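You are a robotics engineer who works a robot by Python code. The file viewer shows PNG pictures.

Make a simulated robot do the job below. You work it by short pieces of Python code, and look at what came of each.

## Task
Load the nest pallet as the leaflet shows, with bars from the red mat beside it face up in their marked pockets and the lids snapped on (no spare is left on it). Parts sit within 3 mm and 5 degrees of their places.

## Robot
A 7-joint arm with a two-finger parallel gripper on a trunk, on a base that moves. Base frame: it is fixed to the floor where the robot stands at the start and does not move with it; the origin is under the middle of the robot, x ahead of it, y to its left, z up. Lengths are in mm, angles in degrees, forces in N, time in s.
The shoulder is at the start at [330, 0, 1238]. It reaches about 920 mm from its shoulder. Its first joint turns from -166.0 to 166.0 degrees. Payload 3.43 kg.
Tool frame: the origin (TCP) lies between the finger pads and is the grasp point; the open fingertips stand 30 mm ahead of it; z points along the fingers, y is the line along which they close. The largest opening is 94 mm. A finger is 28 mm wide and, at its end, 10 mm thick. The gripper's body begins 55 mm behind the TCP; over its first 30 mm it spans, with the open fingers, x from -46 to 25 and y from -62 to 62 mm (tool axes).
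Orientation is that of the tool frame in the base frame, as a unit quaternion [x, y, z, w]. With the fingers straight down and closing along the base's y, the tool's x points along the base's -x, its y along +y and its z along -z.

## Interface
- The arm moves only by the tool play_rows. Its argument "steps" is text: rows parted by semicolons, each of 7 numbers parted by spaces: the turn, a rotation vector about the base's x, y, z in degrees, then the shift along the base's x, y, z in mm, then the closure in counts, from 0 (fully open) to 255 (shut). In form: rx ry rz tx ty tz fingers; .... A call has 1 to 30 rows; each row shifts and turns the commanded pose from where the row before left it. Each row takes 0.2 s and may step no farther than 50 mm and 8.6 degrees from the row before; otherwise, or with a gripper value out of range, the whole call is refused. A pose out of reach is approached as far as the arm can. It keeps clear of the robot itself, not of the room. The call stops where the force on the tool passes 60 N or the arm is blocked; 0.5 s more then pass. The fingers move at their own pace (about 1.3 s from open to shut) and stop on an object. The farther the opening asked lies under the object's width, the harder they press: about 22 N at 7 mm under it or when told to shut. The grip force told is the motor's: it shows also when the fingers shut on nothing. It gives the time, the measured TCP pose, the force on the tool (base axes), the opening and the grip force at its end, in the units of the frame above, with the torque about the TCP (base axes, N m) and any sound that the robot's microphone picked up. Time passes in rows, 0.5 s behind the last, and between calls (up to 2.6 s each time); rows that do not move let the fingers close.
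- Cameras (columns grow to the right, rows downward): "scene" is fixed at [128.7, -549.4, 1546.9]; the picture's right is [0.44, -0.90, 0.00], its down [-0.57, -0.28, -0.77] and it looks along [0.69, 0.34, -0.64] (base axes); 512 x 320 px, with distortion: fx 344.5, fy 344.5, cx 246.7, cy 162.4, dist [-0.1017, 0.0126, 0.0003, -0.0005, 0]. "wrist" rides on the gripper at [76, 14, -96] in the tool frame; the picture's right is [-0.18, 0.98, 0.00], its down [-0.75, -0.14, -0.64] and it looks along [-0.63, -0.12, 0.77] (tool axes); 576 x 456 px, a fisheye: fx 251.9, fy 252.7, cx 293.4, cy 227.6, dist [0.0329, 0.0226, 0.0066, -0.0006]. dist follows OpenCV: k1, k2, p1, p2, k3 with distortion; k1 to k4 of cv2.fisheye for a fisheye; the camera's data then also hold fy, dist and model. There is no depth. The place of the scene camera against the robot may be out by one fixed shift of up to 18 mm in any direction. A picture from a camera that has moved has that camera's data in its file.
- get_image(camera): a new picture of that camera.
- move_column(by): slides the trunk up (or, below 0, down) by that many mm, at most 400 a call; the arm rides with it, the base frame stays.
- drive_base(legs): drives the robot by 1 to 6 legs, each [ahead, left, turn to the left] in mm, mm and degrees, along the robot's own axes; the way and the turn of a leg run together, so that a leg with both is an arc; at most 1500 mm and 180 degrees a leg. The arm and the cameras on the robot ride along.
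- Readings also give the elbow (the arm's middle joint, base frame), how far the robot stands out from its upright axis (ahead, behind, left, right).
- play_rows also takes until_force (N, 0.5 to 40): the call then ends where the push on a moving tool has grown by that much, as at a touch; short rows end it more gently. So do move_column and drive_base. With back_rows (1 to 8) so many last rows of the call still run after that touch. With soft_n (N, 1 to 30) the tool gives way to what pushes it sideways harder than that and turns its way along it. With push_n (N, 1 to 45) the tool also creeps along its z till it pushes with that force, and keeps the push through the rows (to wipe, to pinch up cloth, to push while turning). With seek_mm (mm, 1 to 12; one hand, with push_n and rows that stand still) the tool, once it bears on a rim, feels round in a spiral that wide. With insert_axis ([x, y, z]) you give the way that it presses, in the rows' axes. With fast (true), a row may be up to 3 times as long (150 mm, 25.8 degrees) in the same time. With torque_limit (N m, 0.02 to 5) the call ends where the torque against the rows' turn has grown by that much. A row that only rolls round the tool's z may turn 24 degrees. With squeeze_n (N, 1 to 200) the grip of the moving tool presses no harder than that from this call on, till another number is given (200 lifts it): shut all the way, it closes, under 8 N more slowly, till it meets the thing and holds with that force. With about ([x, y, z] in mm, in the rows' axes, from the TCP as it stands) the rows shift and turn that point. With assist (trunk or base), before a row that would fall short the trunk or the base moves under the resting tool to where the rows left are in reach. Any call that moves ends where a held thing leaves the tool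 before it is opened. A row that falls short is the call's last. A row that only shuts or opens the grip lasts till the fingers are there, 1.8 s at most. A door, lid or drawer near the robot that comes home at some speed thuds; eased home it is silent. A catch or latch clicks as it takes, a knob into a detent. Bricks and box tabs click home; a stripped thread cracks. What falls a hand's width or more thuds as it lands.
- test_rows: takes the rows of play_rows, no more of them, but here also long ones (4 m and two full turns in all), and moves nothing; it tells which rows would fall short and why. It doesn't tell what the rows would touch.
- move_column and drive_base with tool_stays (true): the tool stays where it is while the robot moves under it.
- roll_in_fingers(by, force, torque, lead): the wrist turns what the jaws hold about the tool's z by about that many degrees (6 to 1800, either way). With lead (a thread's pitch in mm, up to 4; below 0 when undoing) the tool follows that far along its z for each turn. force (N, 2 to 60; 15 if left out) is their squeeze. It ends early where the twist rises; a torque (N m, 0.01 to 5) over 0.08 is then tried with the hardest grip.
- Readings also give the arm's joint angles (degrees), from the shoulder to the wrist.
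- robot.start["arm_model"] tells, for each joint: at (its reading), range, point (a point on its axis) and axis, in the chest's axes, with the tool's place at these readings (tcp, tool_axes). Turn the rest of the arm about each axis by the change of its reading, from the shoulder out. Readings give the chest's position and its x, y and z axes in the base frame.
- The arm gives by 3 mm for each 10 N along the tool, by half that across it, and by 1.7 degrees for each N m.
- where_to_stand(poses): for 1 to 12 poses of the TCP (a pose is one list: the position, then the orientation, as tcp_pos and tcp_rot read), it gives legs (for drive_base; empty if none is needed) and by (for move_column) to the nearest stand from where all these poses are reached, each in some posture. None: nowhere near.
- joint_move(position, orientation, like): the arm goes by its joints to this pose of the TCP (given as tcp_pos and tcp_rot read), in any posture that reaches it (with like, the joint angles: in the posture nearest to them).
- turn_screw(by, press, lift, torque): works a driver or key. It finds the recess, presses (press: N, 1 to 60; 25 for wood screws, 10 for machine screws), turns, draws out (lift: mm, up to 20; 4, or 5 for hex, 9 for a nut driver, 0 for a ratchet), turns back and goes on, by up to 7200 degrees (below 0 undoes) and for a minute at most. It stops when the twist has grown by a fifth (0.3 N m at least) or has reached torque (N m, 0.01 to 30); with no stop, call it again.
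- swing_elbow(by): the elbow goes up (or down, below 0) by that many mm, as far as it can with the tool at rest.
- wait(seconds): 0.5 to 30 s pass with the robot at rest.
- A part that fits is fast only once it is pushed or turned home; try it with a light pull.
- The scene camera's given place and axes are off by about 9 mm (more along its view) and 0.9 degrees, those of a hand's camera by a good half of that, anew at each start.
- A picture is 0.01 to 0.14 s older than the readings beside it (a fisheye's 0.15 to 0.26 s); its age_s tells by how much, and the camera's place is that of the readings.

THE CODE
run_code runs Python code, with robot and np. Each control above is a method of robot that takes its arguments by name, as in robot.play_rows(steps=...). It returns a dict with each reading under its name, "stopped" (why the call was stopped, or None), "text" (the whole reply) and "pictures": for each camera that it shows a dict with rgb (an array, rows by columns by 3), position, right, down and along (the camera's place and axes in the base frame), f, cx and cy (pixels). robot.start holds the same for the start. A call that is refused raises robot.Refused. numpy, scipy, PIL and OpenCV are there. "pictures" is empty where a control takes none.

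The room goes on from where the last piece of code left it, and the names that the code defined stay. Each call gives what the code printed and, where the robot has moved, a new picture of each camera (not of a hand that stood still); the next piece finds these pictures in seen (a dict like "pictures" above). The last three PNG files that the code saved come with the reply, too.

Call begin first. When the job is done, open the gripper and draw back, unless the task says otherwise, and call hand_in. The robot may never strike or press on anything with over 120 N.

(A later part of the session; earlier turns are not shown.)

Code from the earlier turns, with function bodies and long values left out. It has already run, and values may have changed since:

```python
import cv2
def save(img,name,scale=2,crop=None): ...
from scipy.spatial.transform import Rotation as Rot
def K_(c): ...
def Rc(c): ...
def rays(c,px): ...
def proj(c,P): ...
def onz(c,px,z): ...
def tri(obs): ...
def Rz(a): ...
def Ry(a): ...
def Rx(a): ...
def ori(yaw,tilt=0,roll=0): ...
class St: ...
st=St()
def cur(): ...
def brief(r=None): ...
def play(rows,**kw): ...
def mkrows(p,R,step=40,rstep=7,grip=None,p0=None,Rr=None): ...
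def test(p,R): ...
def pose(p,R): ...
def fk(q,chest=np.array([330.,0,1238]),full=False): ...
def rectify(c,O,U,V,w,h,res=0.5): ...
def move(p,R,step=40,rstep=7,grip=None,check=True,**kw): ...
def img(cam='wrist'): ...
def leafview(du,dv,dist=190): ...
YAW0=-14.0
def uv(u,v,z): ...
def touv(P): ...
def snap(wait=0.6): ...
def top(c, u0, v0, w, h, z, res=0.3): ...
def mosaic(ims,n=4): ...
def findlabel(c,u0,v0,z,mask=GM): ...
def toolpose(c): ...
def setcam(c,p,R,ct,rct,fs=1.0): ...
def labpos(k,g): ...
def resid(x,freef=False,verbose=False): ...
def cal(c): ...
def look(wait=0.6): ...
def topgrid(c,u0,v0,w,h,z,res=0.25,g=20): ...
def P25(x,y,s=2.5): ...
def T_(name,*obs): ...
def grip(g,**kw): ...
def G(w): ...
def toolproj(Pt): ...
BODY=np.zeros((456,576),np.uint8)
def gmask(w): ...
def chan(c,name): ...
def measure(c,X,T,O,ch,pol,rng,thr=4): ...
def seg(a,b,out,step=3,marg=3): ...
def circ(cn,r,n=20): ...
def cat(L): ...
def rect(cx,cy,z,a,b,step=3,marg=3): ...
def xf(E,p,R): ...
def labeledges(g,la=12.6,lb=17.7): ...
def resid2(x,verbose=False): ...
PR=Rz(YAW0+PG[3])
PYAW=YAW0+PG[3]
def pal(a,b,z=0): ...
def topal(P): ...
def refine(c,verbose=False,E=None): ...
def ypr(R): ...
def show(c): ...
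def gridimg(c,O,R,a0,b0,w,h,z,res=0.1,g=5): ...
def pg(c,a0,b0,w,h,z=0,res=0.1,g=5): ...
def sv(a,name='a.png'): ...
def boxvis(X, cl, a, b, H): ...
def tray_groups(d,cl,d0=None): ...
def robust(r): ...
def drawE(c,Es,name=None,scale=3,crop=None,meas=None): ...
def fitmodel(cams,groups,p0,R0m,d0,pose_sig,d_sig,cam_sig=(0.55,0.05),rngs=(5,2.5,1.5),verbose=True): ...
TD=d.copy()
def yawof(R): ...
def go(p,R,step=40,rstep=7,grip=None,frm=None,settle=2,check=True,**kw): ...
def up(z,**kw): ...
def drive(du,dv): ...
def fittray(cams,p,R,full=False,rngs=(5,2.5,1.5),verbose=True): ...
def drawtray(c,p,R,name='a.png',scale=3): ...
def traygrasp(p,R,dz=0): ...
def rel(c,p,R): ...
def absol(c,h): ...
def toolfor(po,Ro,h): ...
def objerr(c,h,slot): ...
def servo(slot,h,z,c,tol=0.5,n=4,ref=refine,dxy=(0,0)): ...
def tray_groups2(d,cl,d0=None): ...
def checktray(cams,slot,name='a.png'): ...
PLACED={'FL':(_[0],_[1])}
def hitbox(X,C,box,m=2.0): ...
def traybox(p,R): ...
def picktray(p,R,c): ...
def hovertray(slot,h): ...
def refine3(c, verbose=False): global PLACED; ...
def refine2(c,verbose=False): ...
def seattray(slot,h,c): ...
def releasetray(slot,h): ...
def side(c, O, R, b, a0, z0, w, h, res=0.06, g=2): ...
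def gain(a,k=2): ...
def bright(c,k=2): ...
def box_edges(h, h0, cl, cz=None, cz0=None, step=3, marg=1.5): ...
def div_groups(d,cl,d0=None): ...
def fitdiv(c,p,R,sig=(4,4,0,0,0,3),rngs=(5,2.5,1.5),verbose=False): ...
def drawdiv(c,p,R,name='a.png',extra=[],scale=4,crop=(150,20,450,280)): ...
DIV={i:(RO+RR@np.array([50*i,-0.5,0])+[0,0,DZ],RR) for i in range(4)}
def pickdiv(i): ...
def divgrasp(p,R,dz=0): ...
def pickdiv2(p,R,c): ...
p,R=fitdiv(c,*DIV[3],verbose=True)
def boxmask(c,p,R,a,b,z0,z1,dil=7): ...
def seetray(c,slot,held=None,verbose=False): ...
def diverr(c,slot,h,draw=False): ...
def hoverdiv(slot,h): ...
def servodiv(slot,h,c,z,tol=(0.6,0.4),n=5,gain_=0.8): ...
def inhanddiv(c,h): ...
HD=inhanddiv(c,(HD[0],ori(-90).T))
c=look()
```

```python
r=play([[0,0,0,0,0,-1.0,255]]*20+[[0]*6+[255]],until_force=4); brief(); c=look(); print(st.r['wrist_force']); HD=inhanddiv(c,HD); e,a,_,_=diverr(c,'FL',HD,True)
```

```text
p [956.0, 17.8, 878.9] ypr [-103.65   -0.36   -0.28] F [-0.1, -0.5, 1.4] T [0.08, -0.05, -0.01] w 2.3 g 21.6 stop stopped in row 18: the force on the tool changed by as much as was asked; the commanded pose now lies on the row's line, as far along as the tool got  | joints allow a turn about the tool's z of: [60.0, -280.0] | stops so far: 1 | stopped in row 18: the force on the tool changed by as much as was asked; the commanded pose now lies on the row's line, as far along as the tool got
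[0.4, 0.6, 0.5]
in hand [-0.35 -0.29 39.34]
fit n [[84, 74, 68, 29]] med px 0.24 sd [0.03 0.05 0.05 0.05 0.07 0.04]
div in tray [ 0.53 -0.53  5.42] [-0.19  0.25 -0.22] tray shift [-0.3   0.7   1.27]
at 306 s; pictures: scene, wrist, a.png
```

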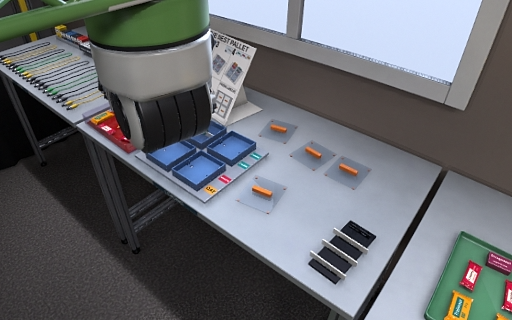

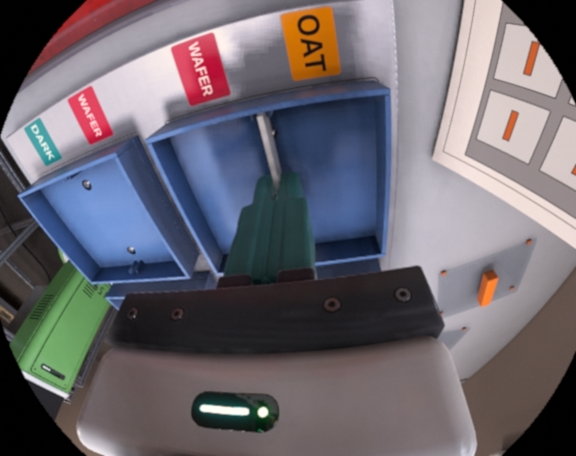

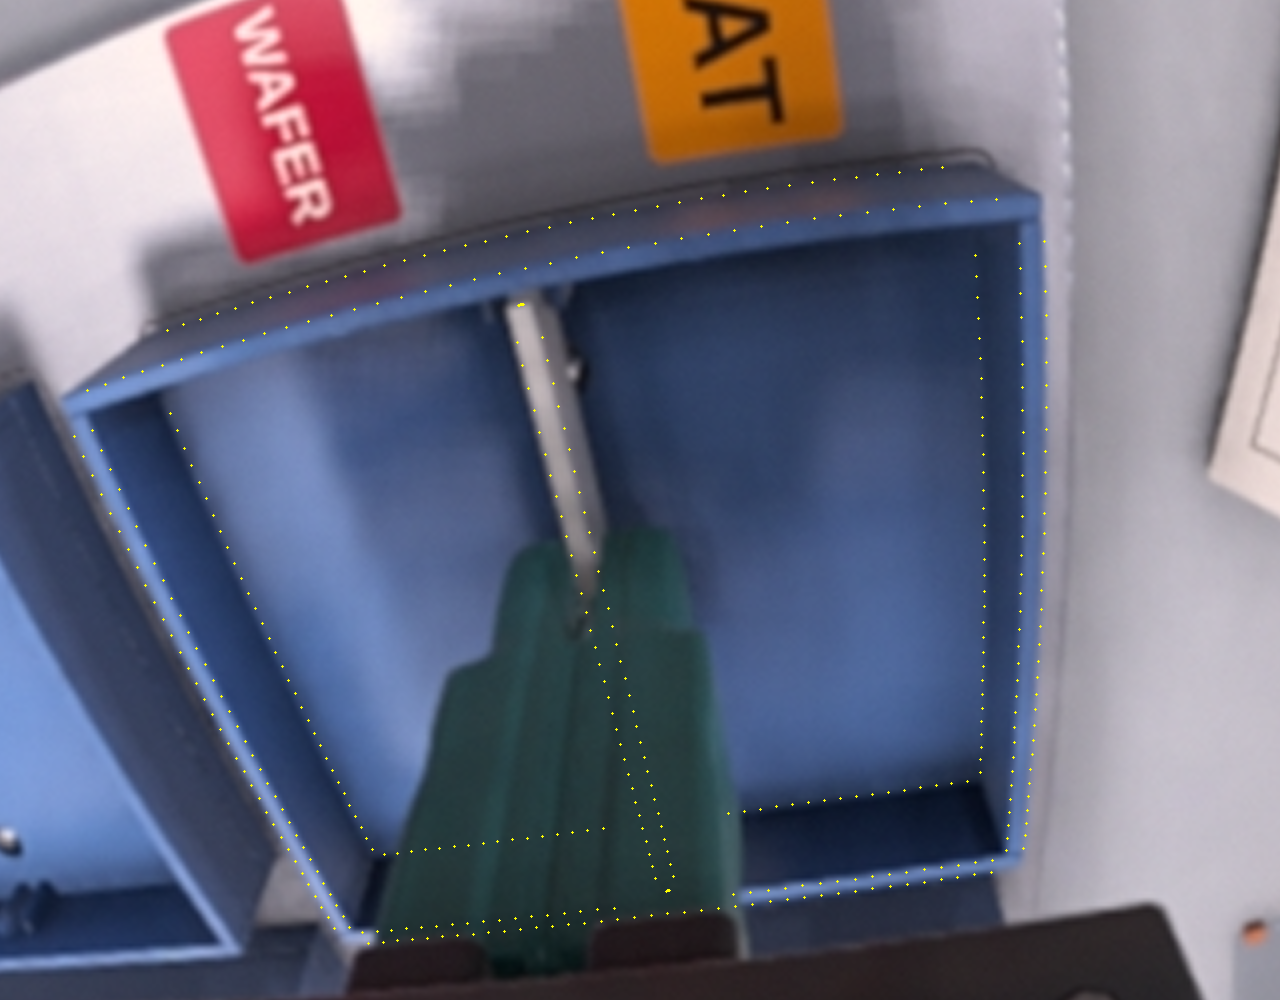

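```python
def releasediv(slot):
    grip(G(16)); st.r=robot.wait(seconds=0.5)
    play([[0,0,0,0,0,8,st.grip]]*5)
    pt,Rt=PLACED[slot]
    go(pt+Rt@np.array([-10,-40,100]),ori(PYAW-90),grip=G(50)); c=look()
    pt,Rt=seetray(c,slot,(pt+[0,0,5.3],Rt,2,51,0,18))
    p,R=fitdiv(c,pt+[0,0,5.3],Rt,sig=(1,1,0,0,0,1),rngs=(3,1.5)); print('placed div',(p-pt)@Rt,yawof(R)-yawof(Rt))
    save(c['rgb'],'c_%s.png'%slot,3,(150,0,450,240))
def pickdiv(i):
    p,R=DIV[i]
    go(*divgrasp(p,R,70),grip=G(24))
    go(*divgrasp(p,R,27),step=15); c=look(); print(st.r['joint angles'])
    p,R=fitdiv(c,p,R,verbose=True); print('err',divgrasp(p,R,27)[0]-c['tp'],ypr(c['tR']),yawof(R))
    go(*divgrasp(p,R,5),step=8,frm=c,until_force=6); c=look()
    p,R=fitdiv(c,p,R); print('err',divgrasp(p,R,5)[0]-c['tp'],ypr(c['tR']),yawof(R))
    return pickdiv2(p,R,c)
def insertdiv(slot,h,c):
    c=servodiv(slot,h,c,28.5)
    r=play([[0,0,0,0,0,-1.0,255]]*7+[[0]*6+[255]],until_force=3); print('stop1',r['stopped']); c=look(); e,a,_,_=diverr(c,slot,h)
    if e[2]>23.8: diverr(c,slot,h,True); return h,c,e
    if abs(e[0])>1.2: c=servodiv(slot,h,c,e[2],tol=(0.8,1.5),n=2)
    r=play([[0,0,0,0,0,-1.0,255]]*21+[[0]*6+[255]],until_force=4); brief(); c=look(); h=inhanddiv(c,h); e,a,_,_=diverr(c,slot,h,True)
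    return h,c,e
releasediv('FL')
HD,c=pickdiv(2); up(940)
HD,c=hoverdiv('FR',HD)
HD,c,e=insertdiv('FR',HD,c)
```

```text
placed div [ 0.36 -0.46  5.3 ] -0.05214680531434368
[-27.8, 67.0, 102.7, 103.2, -64.8, -83.7, 14.9]
fit n [[45, 6]] med px 0.05 sd [0.05 0.08 0.   0.   0.   0.1 ]
err [-1.02 -1.31  0.49] [-108.2    -0.21   -0.17] -18.247197152758513
err [-0.11 -1.26  0.59] [-108.46    0.06    0.  ] -18.15001252127358
err [-1.41 -0.41 -1.61] [-108.      0.07   -0.07] -18.150158144243928
err [ 0.01 -0.62 -0.33] [-108.44    0.03    0.02] -18.13966462395244
p [727.0, -557.0, 866.9] ypr [-108.39    0.      0.  ] F [0.8, -1.1, 1.3] T [0.01, -0.03, 0.03] w 1.9 g 22.3 stop None  | mean force: [1.09, -0.42, 0.71] | stops so far: 1
p [725.1, -555.6, 899.1] ypr [-108.39    0.      0.  ] F [0.6, 0.1, 1.0] T [0.0, 0.02, 0.0] w 1.9 g 22.2 stop None  | mean force: [-0.35, -0.26, -0.4] | stops so far: 1
in hand [ 0.51 -0.25 40.13]
[-76.8, 80.0, 104.1, 82.6, -81.6, -74.8, 81.2]
in hand [ 0.25 -0.16 40.13]
div in tray [-1.75 -0.09 34.99] [-0.   -0.22 -0.07] tray shift [0.46 0.28 0.05]
div in tray [-0.25 -0.71 29.22] [ 0.01 -0.2  -0.02] tray shift [-0.23  0.39  0.45]
div in tray [ 1.11 -0.69 28.62] [-0.03  0.56 -0.01] tray shift [0.09 0.58 0.9 ]
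div in tray [ 0.09  0.19 27.67] [ 0.03 -0.1  -0.1 ] tray shift [0.22 0.92 0.78]
stop1 None
div in tray [-0.84  0.63 20.83] [-0.05 -0.18 -0.08] tray shift [-0.04  0.47  0.15]
p [923.9, -111.2, 880.1] ypr [-103.32    0.      0.  ] F [-0.8, 0.5, 1.4] T [0.01, 0.0, 0.03] w 1.9 g 22.4 stop stopped in row 19: the force on the tool changed by as much as was asked; the commanded pose now lies on the row's line, as far along as the tool got  | joints allow a turn about the tool's z of: [90.0, -290.0] | stops so far: 1 | stopped in row 19: the force on the tool changed by as much as was asked; the commanded pose now lies on the row's line, as far along as the tool got
in hand [ 0.04 -0.21 40.13]
fit n [[74, 75, 64, 30]] med px 0.22 sd [0.03 0.05 0.05 0.05 0.07 0.04]
div in tray [0.29 0.27 5.72] [-0.07 -0.21 -0.  ] tray shift [0.33 0.   0.87]
at 342 s; pictures: scene, wrist, c_FL.png, a.png
```

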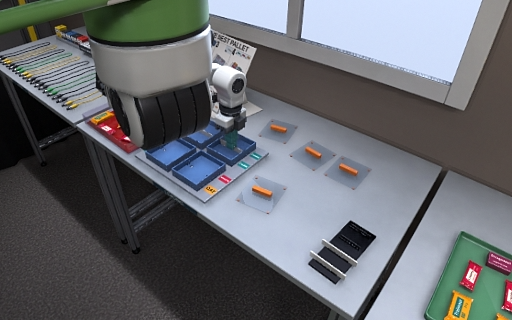

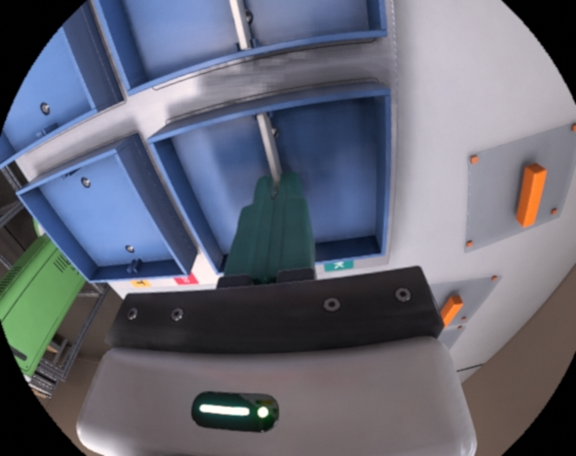

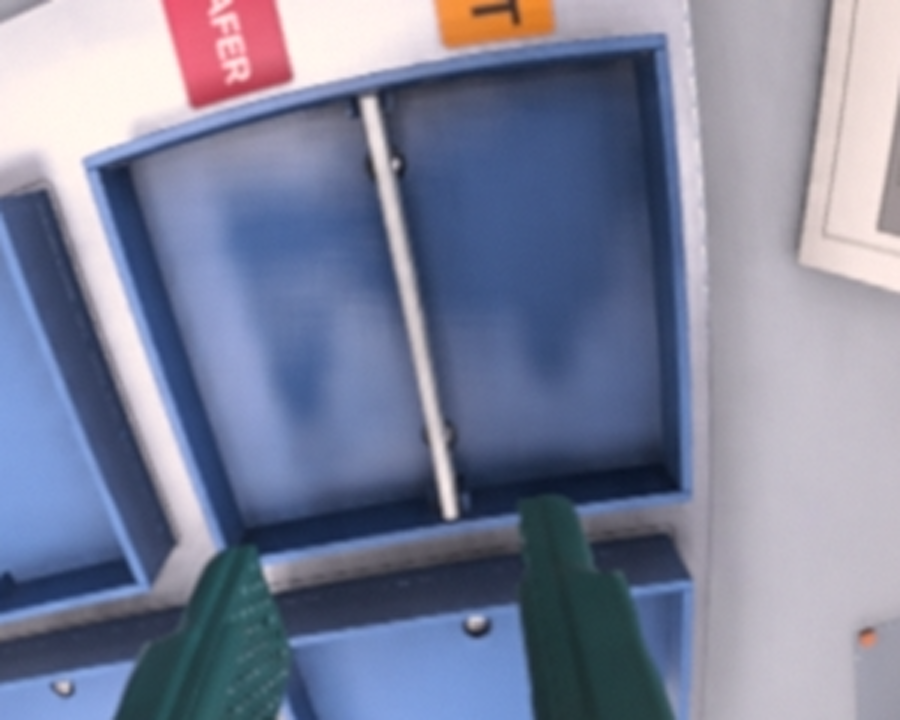

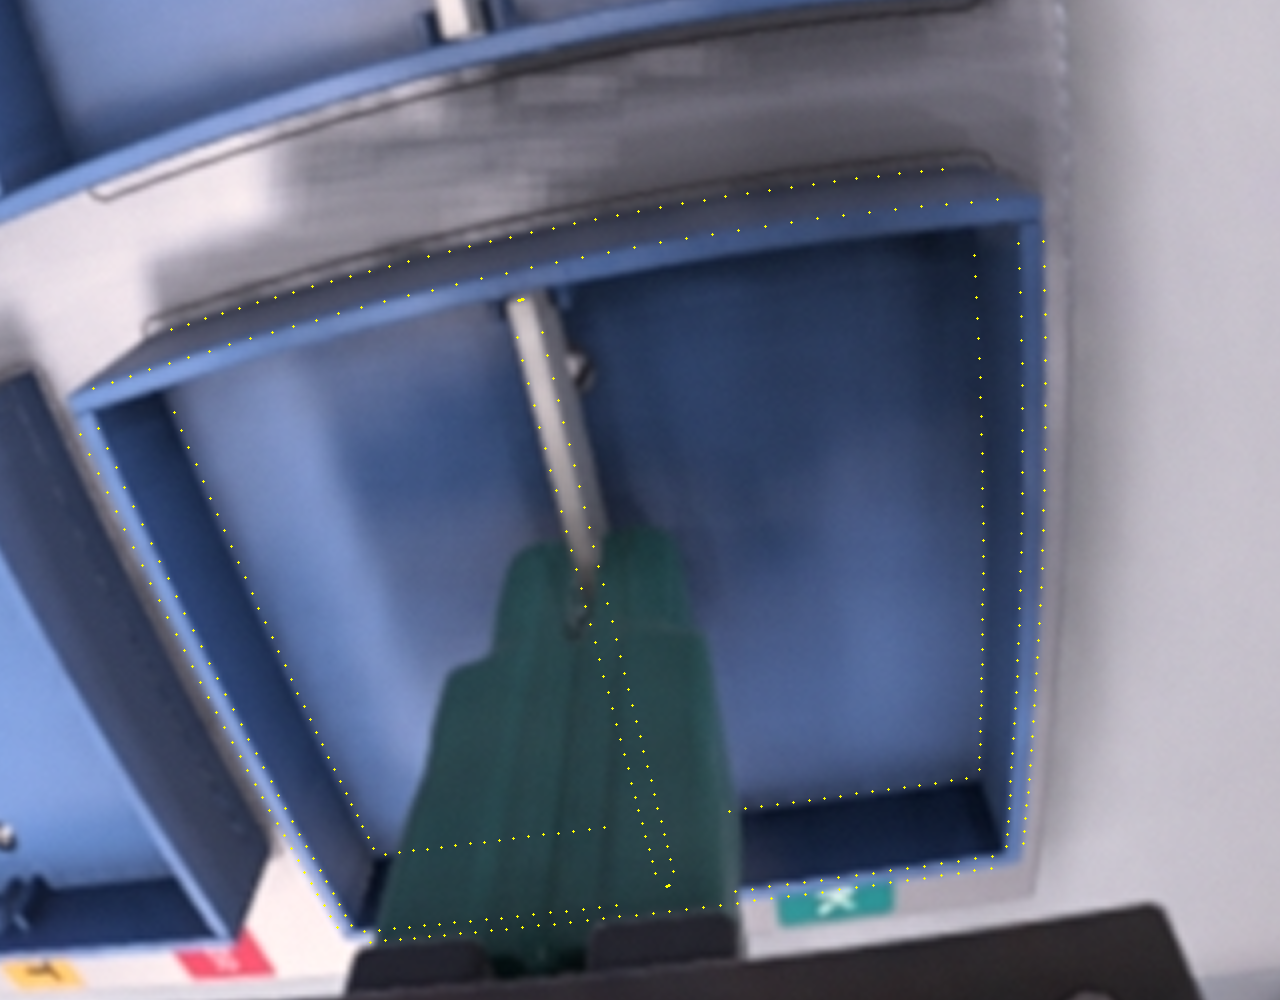

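```python
releasediv('FR')
HD,c=pickdiv(1); up(940)
HD,c=hoverdiv('NL',HD)
HD,c,e=insertdiv('NL',HD,c)
```

```text
placed div [0.03 0.05 5.3 ] 0.04442832349071146
[-29.9, 63.8, 104.4, 111.3, -60.5, -87.1, 9.1]
fit n [[51, 6]] med px 0.05 sd [0.05 0.08 0.   0.   0.   0.09]
err [-2.36 -0.59 -1.16] [-108.47   -0.17    0.05] -18.172241775726565
err [ 0.69  1.49 -1.49] [-107.97   -0.05   -0.06] -18.19763994548398
err [-0.09  0.84  1.42] [-107.98   -0.04   -0.03] -18.161067288063254
err [ 0.32 -0.76 -0.6 ] [-108.54    0.17    0.26] -18.287485913622238
p [678.6, -540.8, 867.3] ypr [-108.55    0.12    0.23] F [-0.3, -0.7, 0.6] T [0.03, -0.05, 0.03] w 1.8 g 22.2 stop None  | mean force: [0.66, -0.09, -0.13] | stops so far: 1
p [680.1, -539.6, 898.8] ypr [-108.55    0.12    0.23] F [-0.1, -0.9, -0.1] T [0.03, -0.01, 0.0] w 1.8 g 21.7 stop None  | mean force: [0.16, 0.1, -0.38] | stops so far: 1
in hand [-0.61 -0.41 40.4 ]
[-100.5, 85.1, 109.7, 87.4, -85.6, -69.8, 101.0]
in hand [-0.63 -0.21 40.4 ]
div in tray [ 2.81  2.18 34.64] [ 0.09  0.15 -0.19] tray shift [-0.52  0.98  0.3 ]
div in tray [ 1.42 -0.43 29.05] [ 0.06  0.1  -0.21] tray shift [-0.35 -0.08  0.09]
div in tray [-0.07  0.27 28.49] [ 0.1   0.21 -0.26] tray shift [-0.12 -0.17 -0.11]
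stop1 None
div in tray [-0.39  0.19 21.63] [ 0.11  0.11 -0.21] tray shift [-0.8   0.7   0.79]
p [810.5, 51.7, 878.7] ypr [-103.49    0.05   -0.25] F [-0.4, -0.8, 0.0] T [0.05, -0.01, 0.04] w 1.8 g 21.9 stop stopped in row 20: the force on the tool changed by as much as was asked; the commanded pose now lies on the row's line, as far along as the tool got  | joints allow a turn about the tool's z of: [60.0, -310.0] | stops so far: 1 | stopped in row 20: the force on the tool changed by as much as was asked; the commanded pose now lies on the row's line, as far along as the tool got
in hand [-0.96 -0.4  40.4 ]
fit n [[101, 74, 75, 36]] med px 0.26 sd [0.03 0.04 0.05 0.05 0.07 0.04]
div in tray [0.53 0.67 4.41] [0.06 0.36 0.15] tray shift [-1.24  0.21  0.25]
at 377 s; pictures: scene, wrist, c_FR.png, a.png
```

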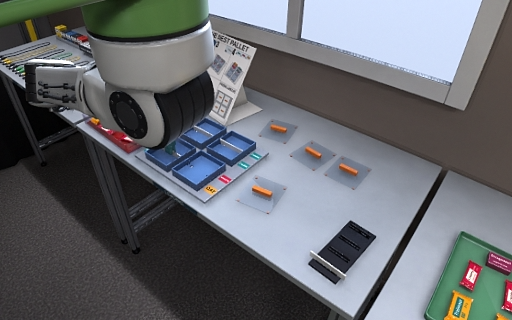

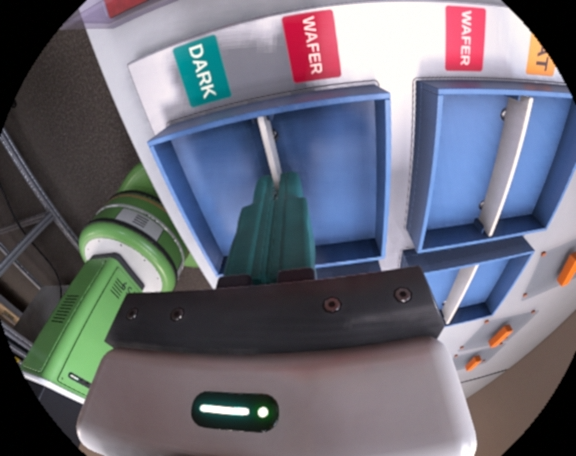

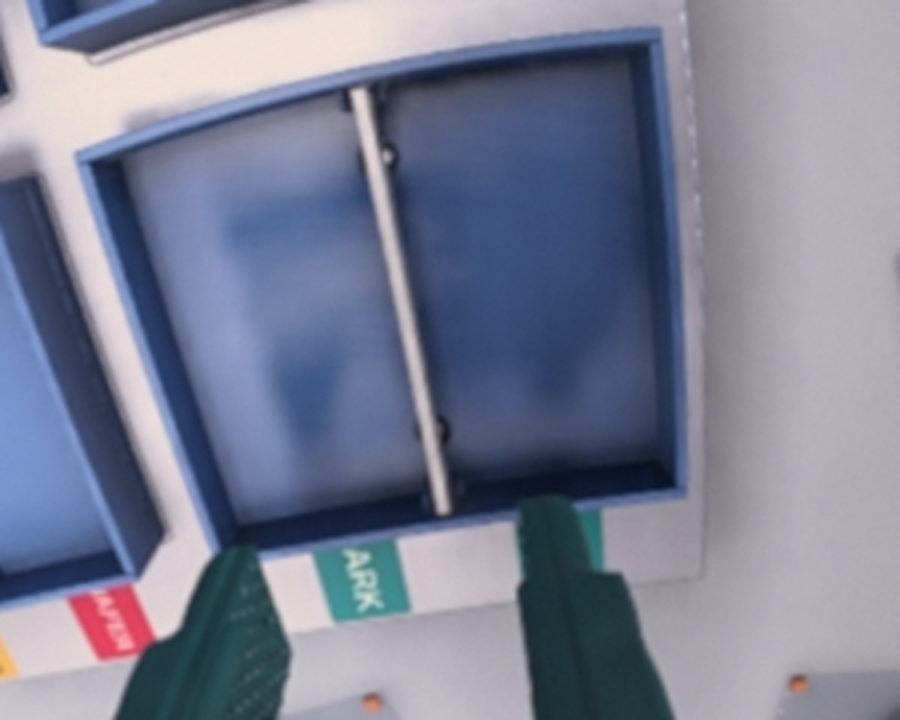

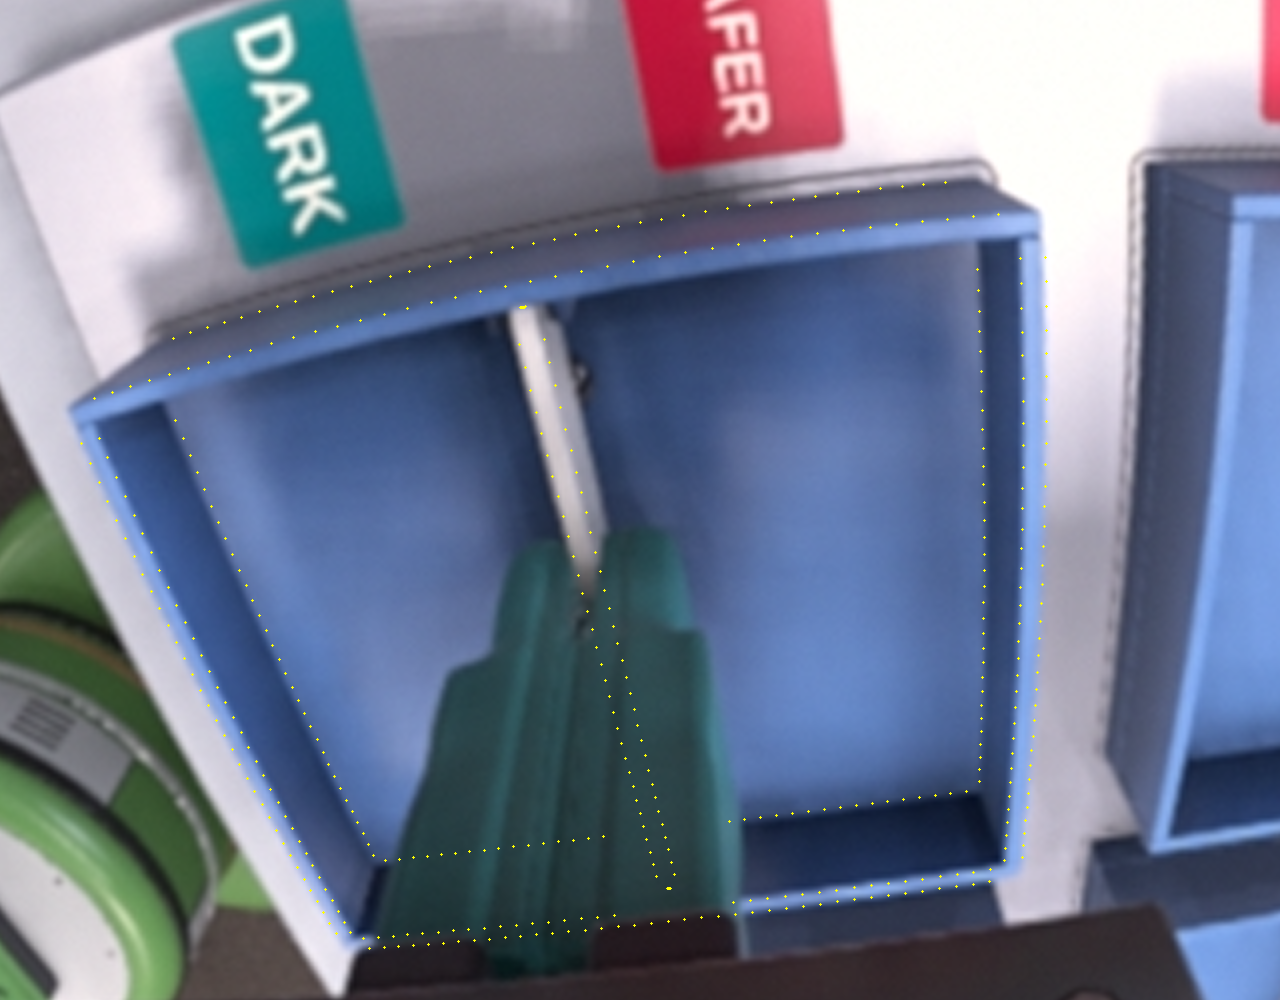

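```python
releasediv('NL')
HD,c=pickdiv(0); up(940)
HD,c=hoverdiv('NR',HD)
HD,c,e=insertdiv('NR',HD,c)
```

```text
placed div [-0.52  0.76  5.3 ] 0.013521791833804642
[-34.1, 56.2, 105.3, 119.2, -53.5, -94.2, 5.8]
fit n [[48, 6]] med px 0.06 sd [0.05 0.08 0.   0.   0.   0.1 ]
err [-2.24 -2.14 -1.62] [-108.01   -0.4     0.01] -18.268689759439408
err [-0.68 -0.86  1.79] [-107.96    0.37   -0.01] -18.1097586779726
err [1.15 1.07 0.69] [-108.54   -0.08    0.38] -18.21742276866212
err [-0.05 -0.25 -0.98] [-108.02   -0.12   -0.42] -18.171526159699717
p [631.6, -526.0, 867.1] ypr [-107.98   -0.14   -0.39] F [1.1, -0.5, 0.5] T [0.01, -0.03, -0.02] w 2.2 g 21.9 stop None  | mean force: [0.43, -0.28, 0.29] | stops so far: 1
p [631.2, -523.5, 899.3] ypr [-107.98   -0.14   -0.39] F [1.3, 0.2, 0.0] T [0.04, -0.04, 0.03] w 2.2 g 21.9 stop None  | mean force: [0.26, 0.29, -0.16] | stops so far: 1
in hand [-0.12 -0.42 40.79]
[-97.5, 84.6, 112.0, 106.3, -78.2, -70.5, 78.1]
in hand [-0.27 -0.24 40.78]
div in tray [ 0.18 -2.04 33.89] [0.11 0.06 0.19] tray shift [-1.06  0.89  0.97]
div in tray [-0.13 -0.71 27.97] [0.11 0.07 0.17] tray shift [-0.8   0.37 -0.05]
div in tray [ 0.03 -0.71 28.6 ] [ 0.13 -0.31 -0.18] tray shift [-0.8   0.46  1.01]
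div in tray [ 0.27  0.95 28.3 ] [0.1  0.13 0.16] tray shift [0.82 0.85 0.21]
div in tray [-0.52 -0.32 29.24] [0.1  0.09 0.16] tray shift [-0.45  0.66  0.45]
stop1 stopped in row 7: the force on the tool changed by as much as was asked; the commanded pose now lies on the row's line, as far along as the tool got
div in tray [ 0.12 -1.5  24.83] [ 0.08  0.1  -0.13] tray shift [-0.54 -0.04  0.4 ]
fit n [[114, 80, 76, 39]] med px 0.22 sd [0.03 0.04 0.05 0.05 0.07 0.04]
div in tray [ 0.12 -1.5  24.83] [ 0.08  0.1  -0.13] tray shift [-0.54 -0.04  0.4 ]
at 409 s; pictures: scene, wrist, c_NL.png, a.png
```

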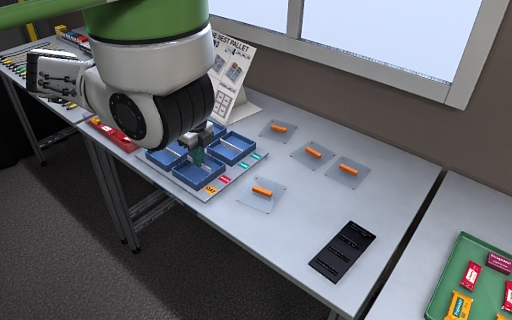

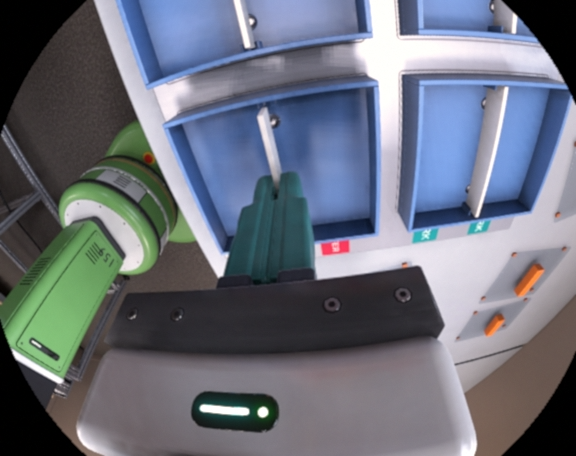

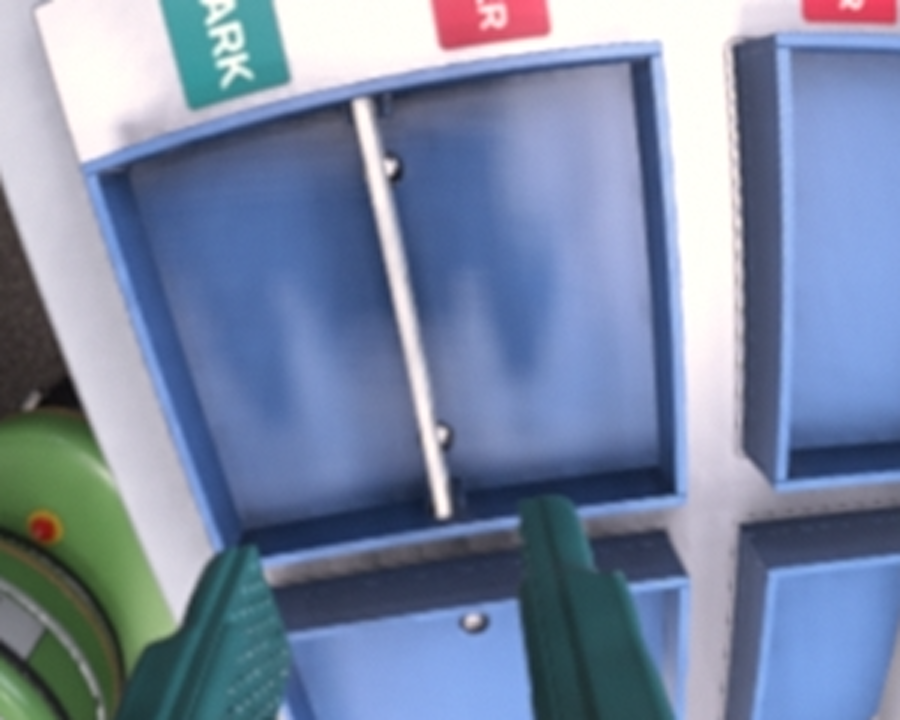

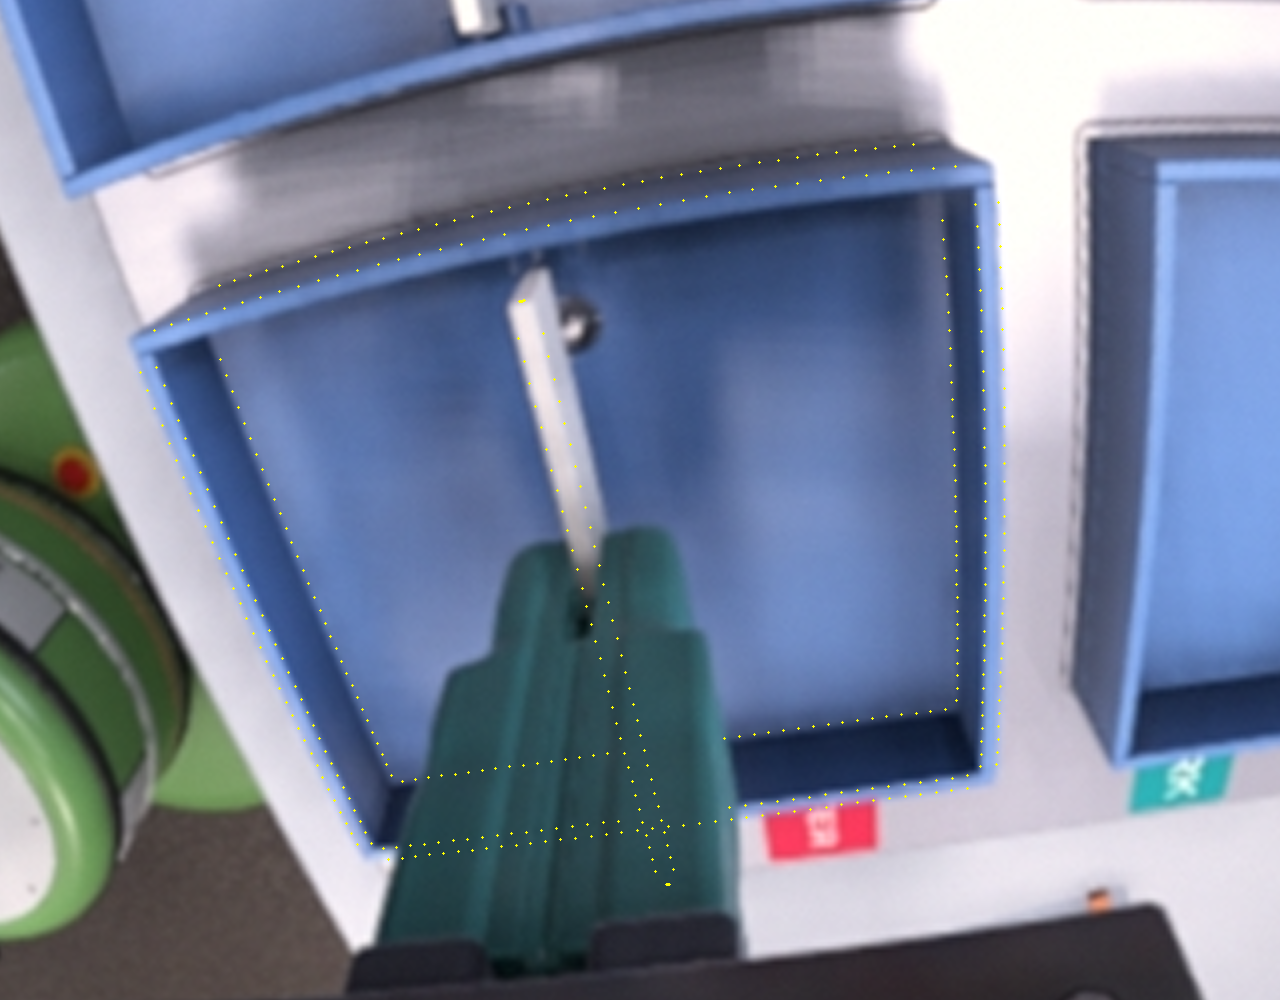

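```python
play([[0,0,0]+list(PR@np.array([0,0.8,2.0]))+[255],[0,0,0]+list(PR@np.array([0,0.9,0.5]))+[255],[0]*6+[255]]); c=look(); HD=inhanddiv(c,HD); e,a,_,_=diverr(c,'NR',HD)
if abs(e[1])>0.6 or abs(e[0])>1: c=servodiv('NR',HD,c,27.5)
r=play([[0,0,0,0,0,-1.0,255]]*6+[[0]*6+[255]],until_force=3); print('stop1',r['stopped']); c=look(); e,a,_,_=diverr(c,'NR',HD,True)
```

```text
in hand [-0.26 -0.24 40.78]
div in tray [-0.15  0.18 28.24] [ 0.06  0.1  -0.06] tray shift [-0.51  0.41  0.31]
stop1 None
fit n [[113, 79, 75, 36]] med px 0.24 sd [0.03 0.04 0.05 0.05 0.07 0.04]
div in tray [-0.06  1.14 21.96] [ 0.05  0.14 -0.05] tray shift [-0.36  0.86 -0.28]
at 413 s; pictures: scene, wrist, a.png
```

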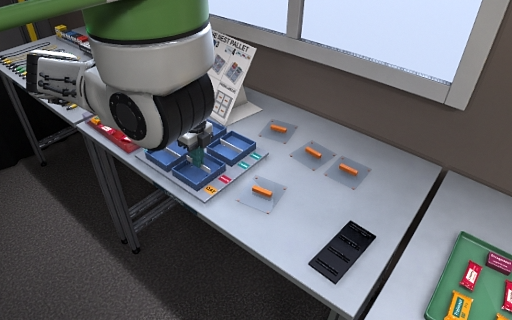

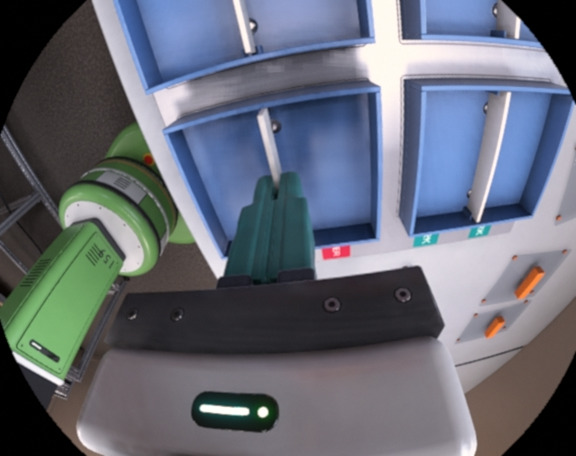

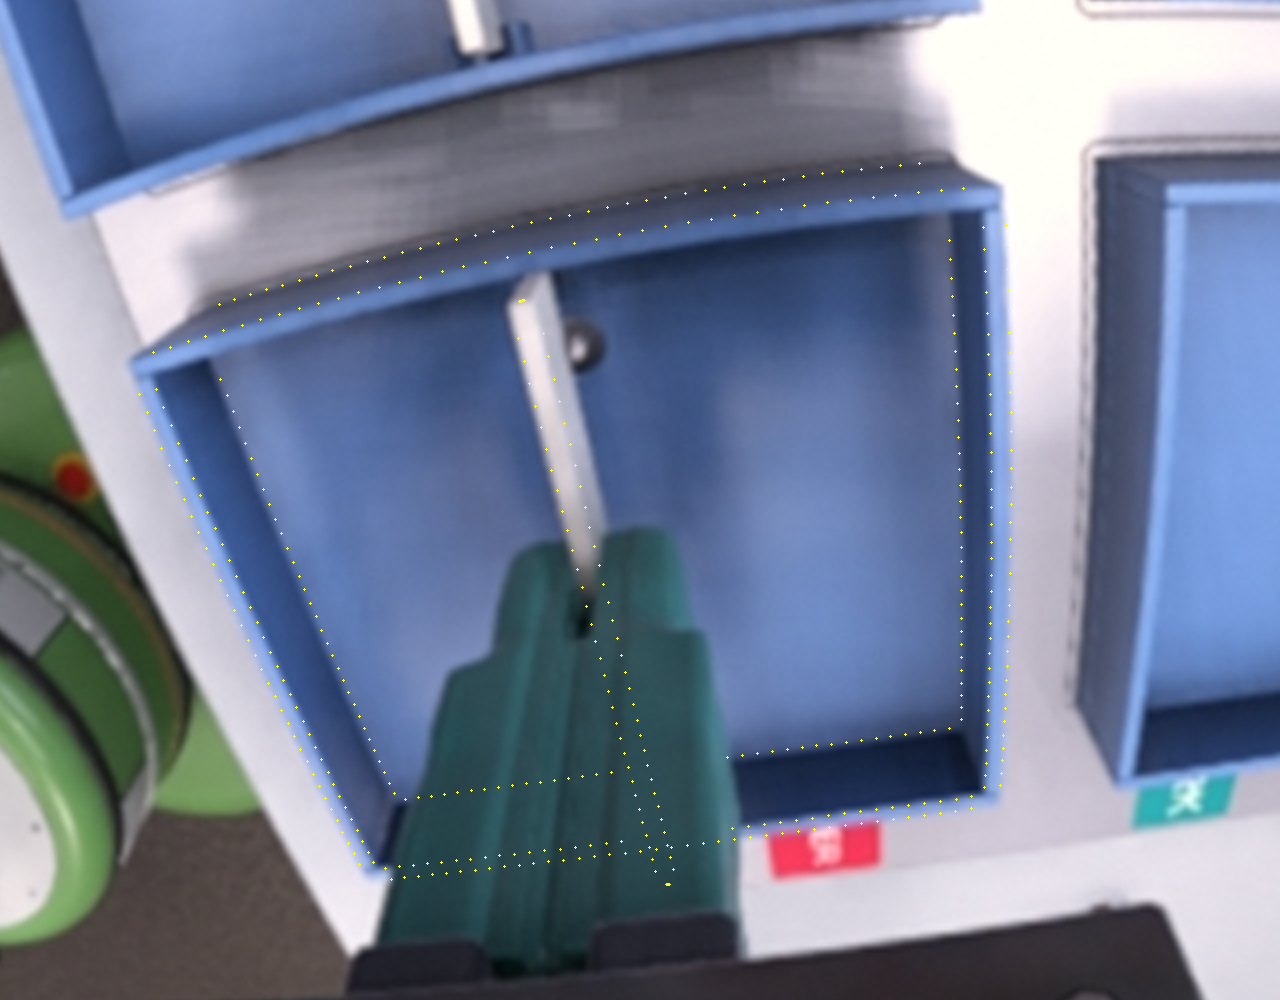

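```python
r=play([[0,0,0]+list(PR@np.array([0,-0.25,-1.0]))+[255]]*3+[[0,0,0,0,0,-1.0,255]]*19+[[0]*6+[255]],until_force=4); brief(); c=look(); HD=inhanddiv(c,HD); e,a,_,_=diverr(c,'NR',HD,True)
if e[2]<6.5:
    releasediv('NR')
    go(pal(-10,0,190),ori(PYAW),grip=0); c=refine2(look(),True); sv(pg(c,0,0,340,300,24,0.25,20),'b.png')
```

```text
p [780.9, -77.0, 880.5] ypr [-103.33    0.14   -0.18] F [-1.1, -1.0, 1.3] T [-0.06, -0.01, 0.0] w 2.2 g 21.7 stop stopped in row 20: the force on the tool changed by as much as was asked; the commanded pose now lies on the row's line, as far along as the tool got  | joints allow a turn about the tool's z of: [90.0, -290.0] | stops so far: 1 | stopped in row 20: the force on the tool changed by as much as was asked; the commanded pose now lies on the row's line, as far along as the tool got
in hand [-0.45 -0.38 40.78]
fit n [[111, 74, 76, 36]] med px 0.26 sd [0.03 0.04 0.05 0.05 0.07 0.04]
div in tray [ 0.6  -0.7   4.73] [-0.04  0.15 -0.07] tray shift [-0.51  0.86  1.36]
placed div [ 0.48 -0.57  5.3 ] 0.0017992032244702472
refine n 96 1092 dx [ 0.82 -0.74 -0.13  0.07 -0.04 -0.08] med 0.34
at 426 s; pictures: scene, wrist, a.png, c_NR.png, b.png
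```

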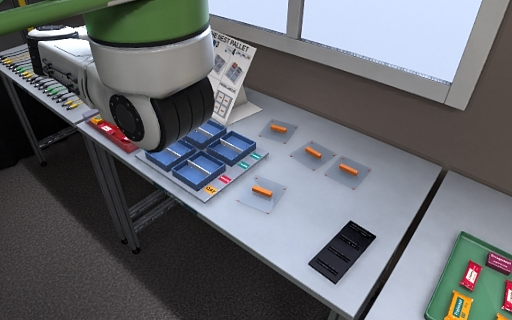

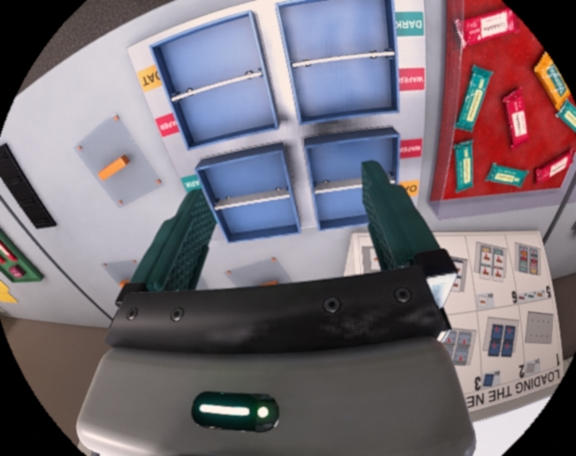

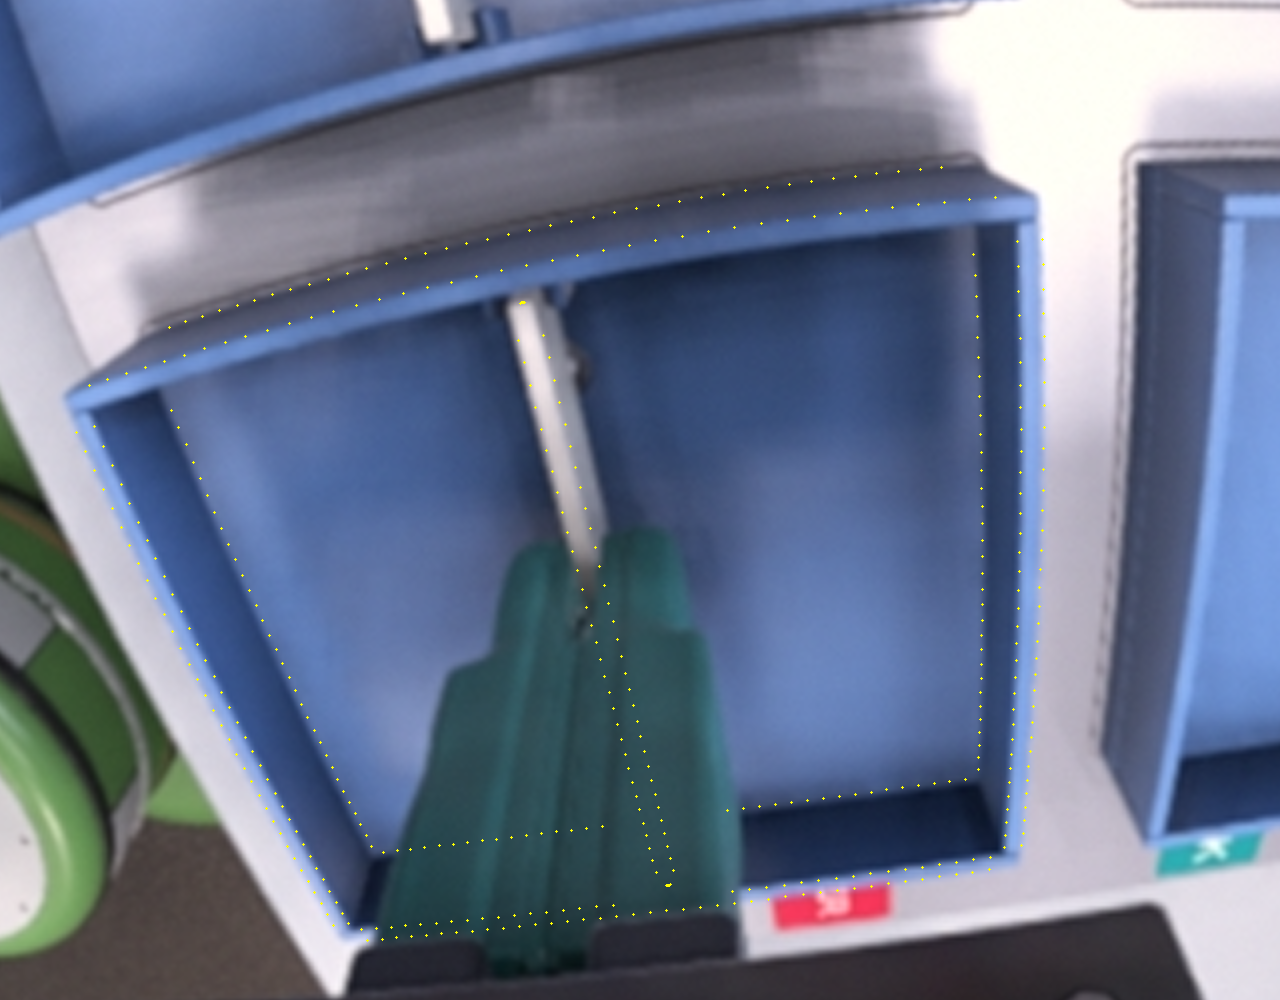

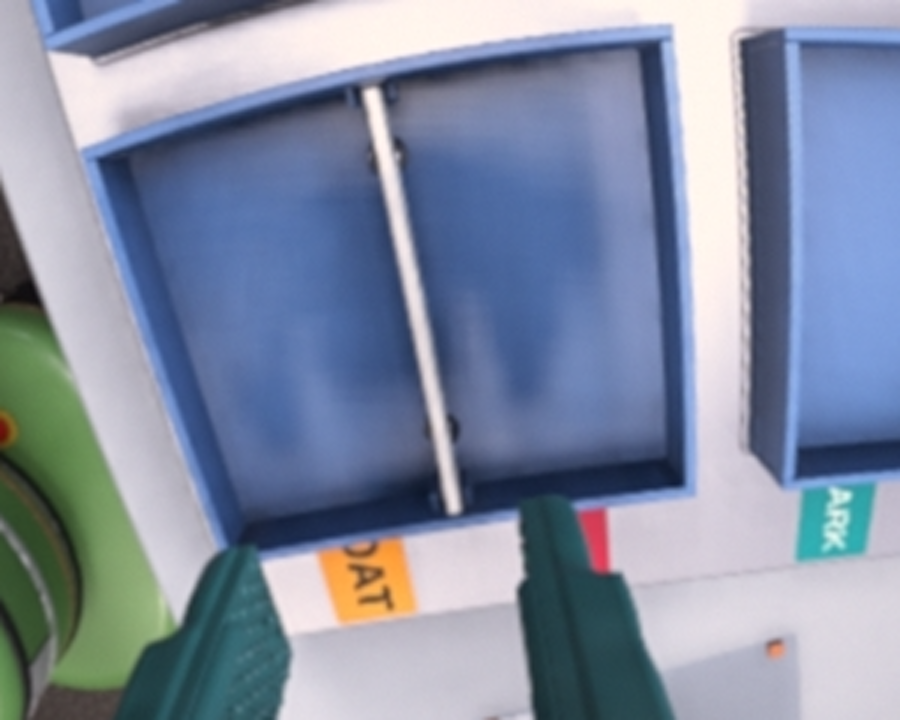

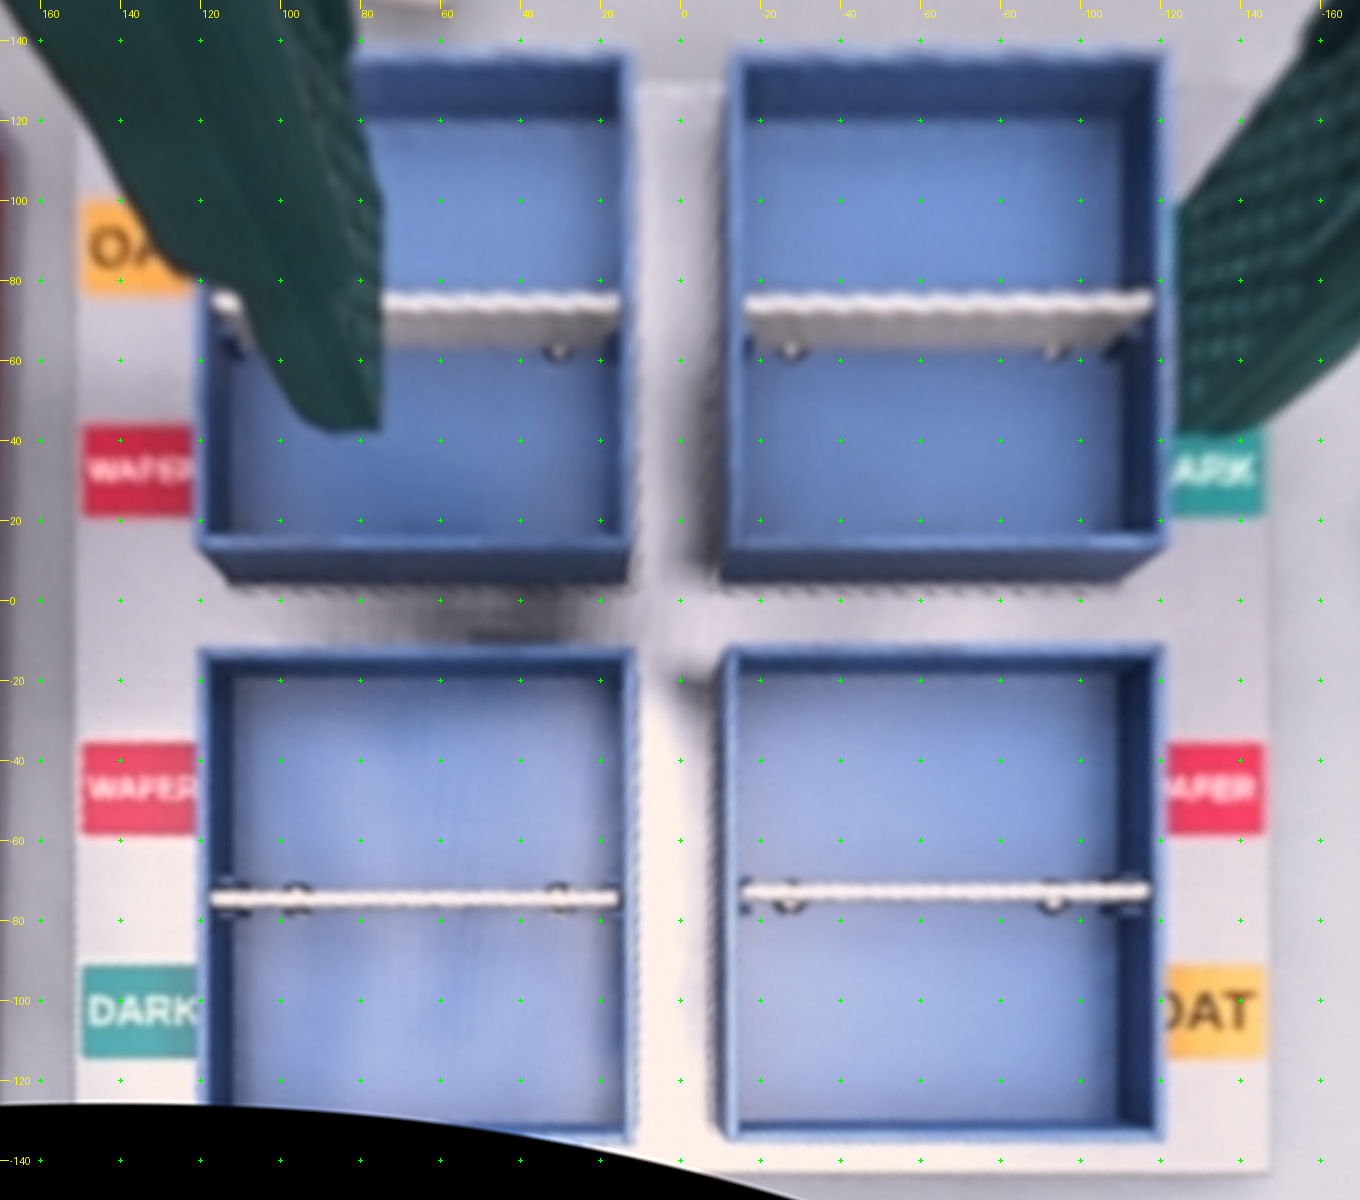

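```python
drive(0,470)
go(uv(830,540,1000),ori(YAW0),grip=0); b1=look(); print(st.r['joint angles'])
go(uv(800,600,950),ori(YAW0)); b2=look()
go(uv(900,540,970),ori(YAW0)); b3=look()
go(uv(850,470,970),ori(YAW0-90)); b4=look(); print(st.r['joint angles'])
go(uv(780,590,950),ori(YAW0-90)); b5=look(); print(st.r['joint angles'])
topgrid(b2,770,600,220,200,832,0.17,10).save('a1.png'); topgrid(b5,770,600,220,200,832,0.17,10).save('a2.png')
save(b2['rgb'],'a3.png',3,(60,0,516,290))
```

```text
shoulder [ 492.57  306.57 1305.  ] [231.7, 258.2, -13.8] None
[-89.3, 83.9, 101.1, 107.3, -81.0, -81.4, -19.4]
[-80.4, 82.7, 105.2, 109.3, -78.0, -78.2, 59.0]
[-98.9, 81.9, 106.8, 106.5, -77.3, -76.4, 79.9]
at 441 s; pictures: scene, wrist, a1.png, a2.png, a3.png
```

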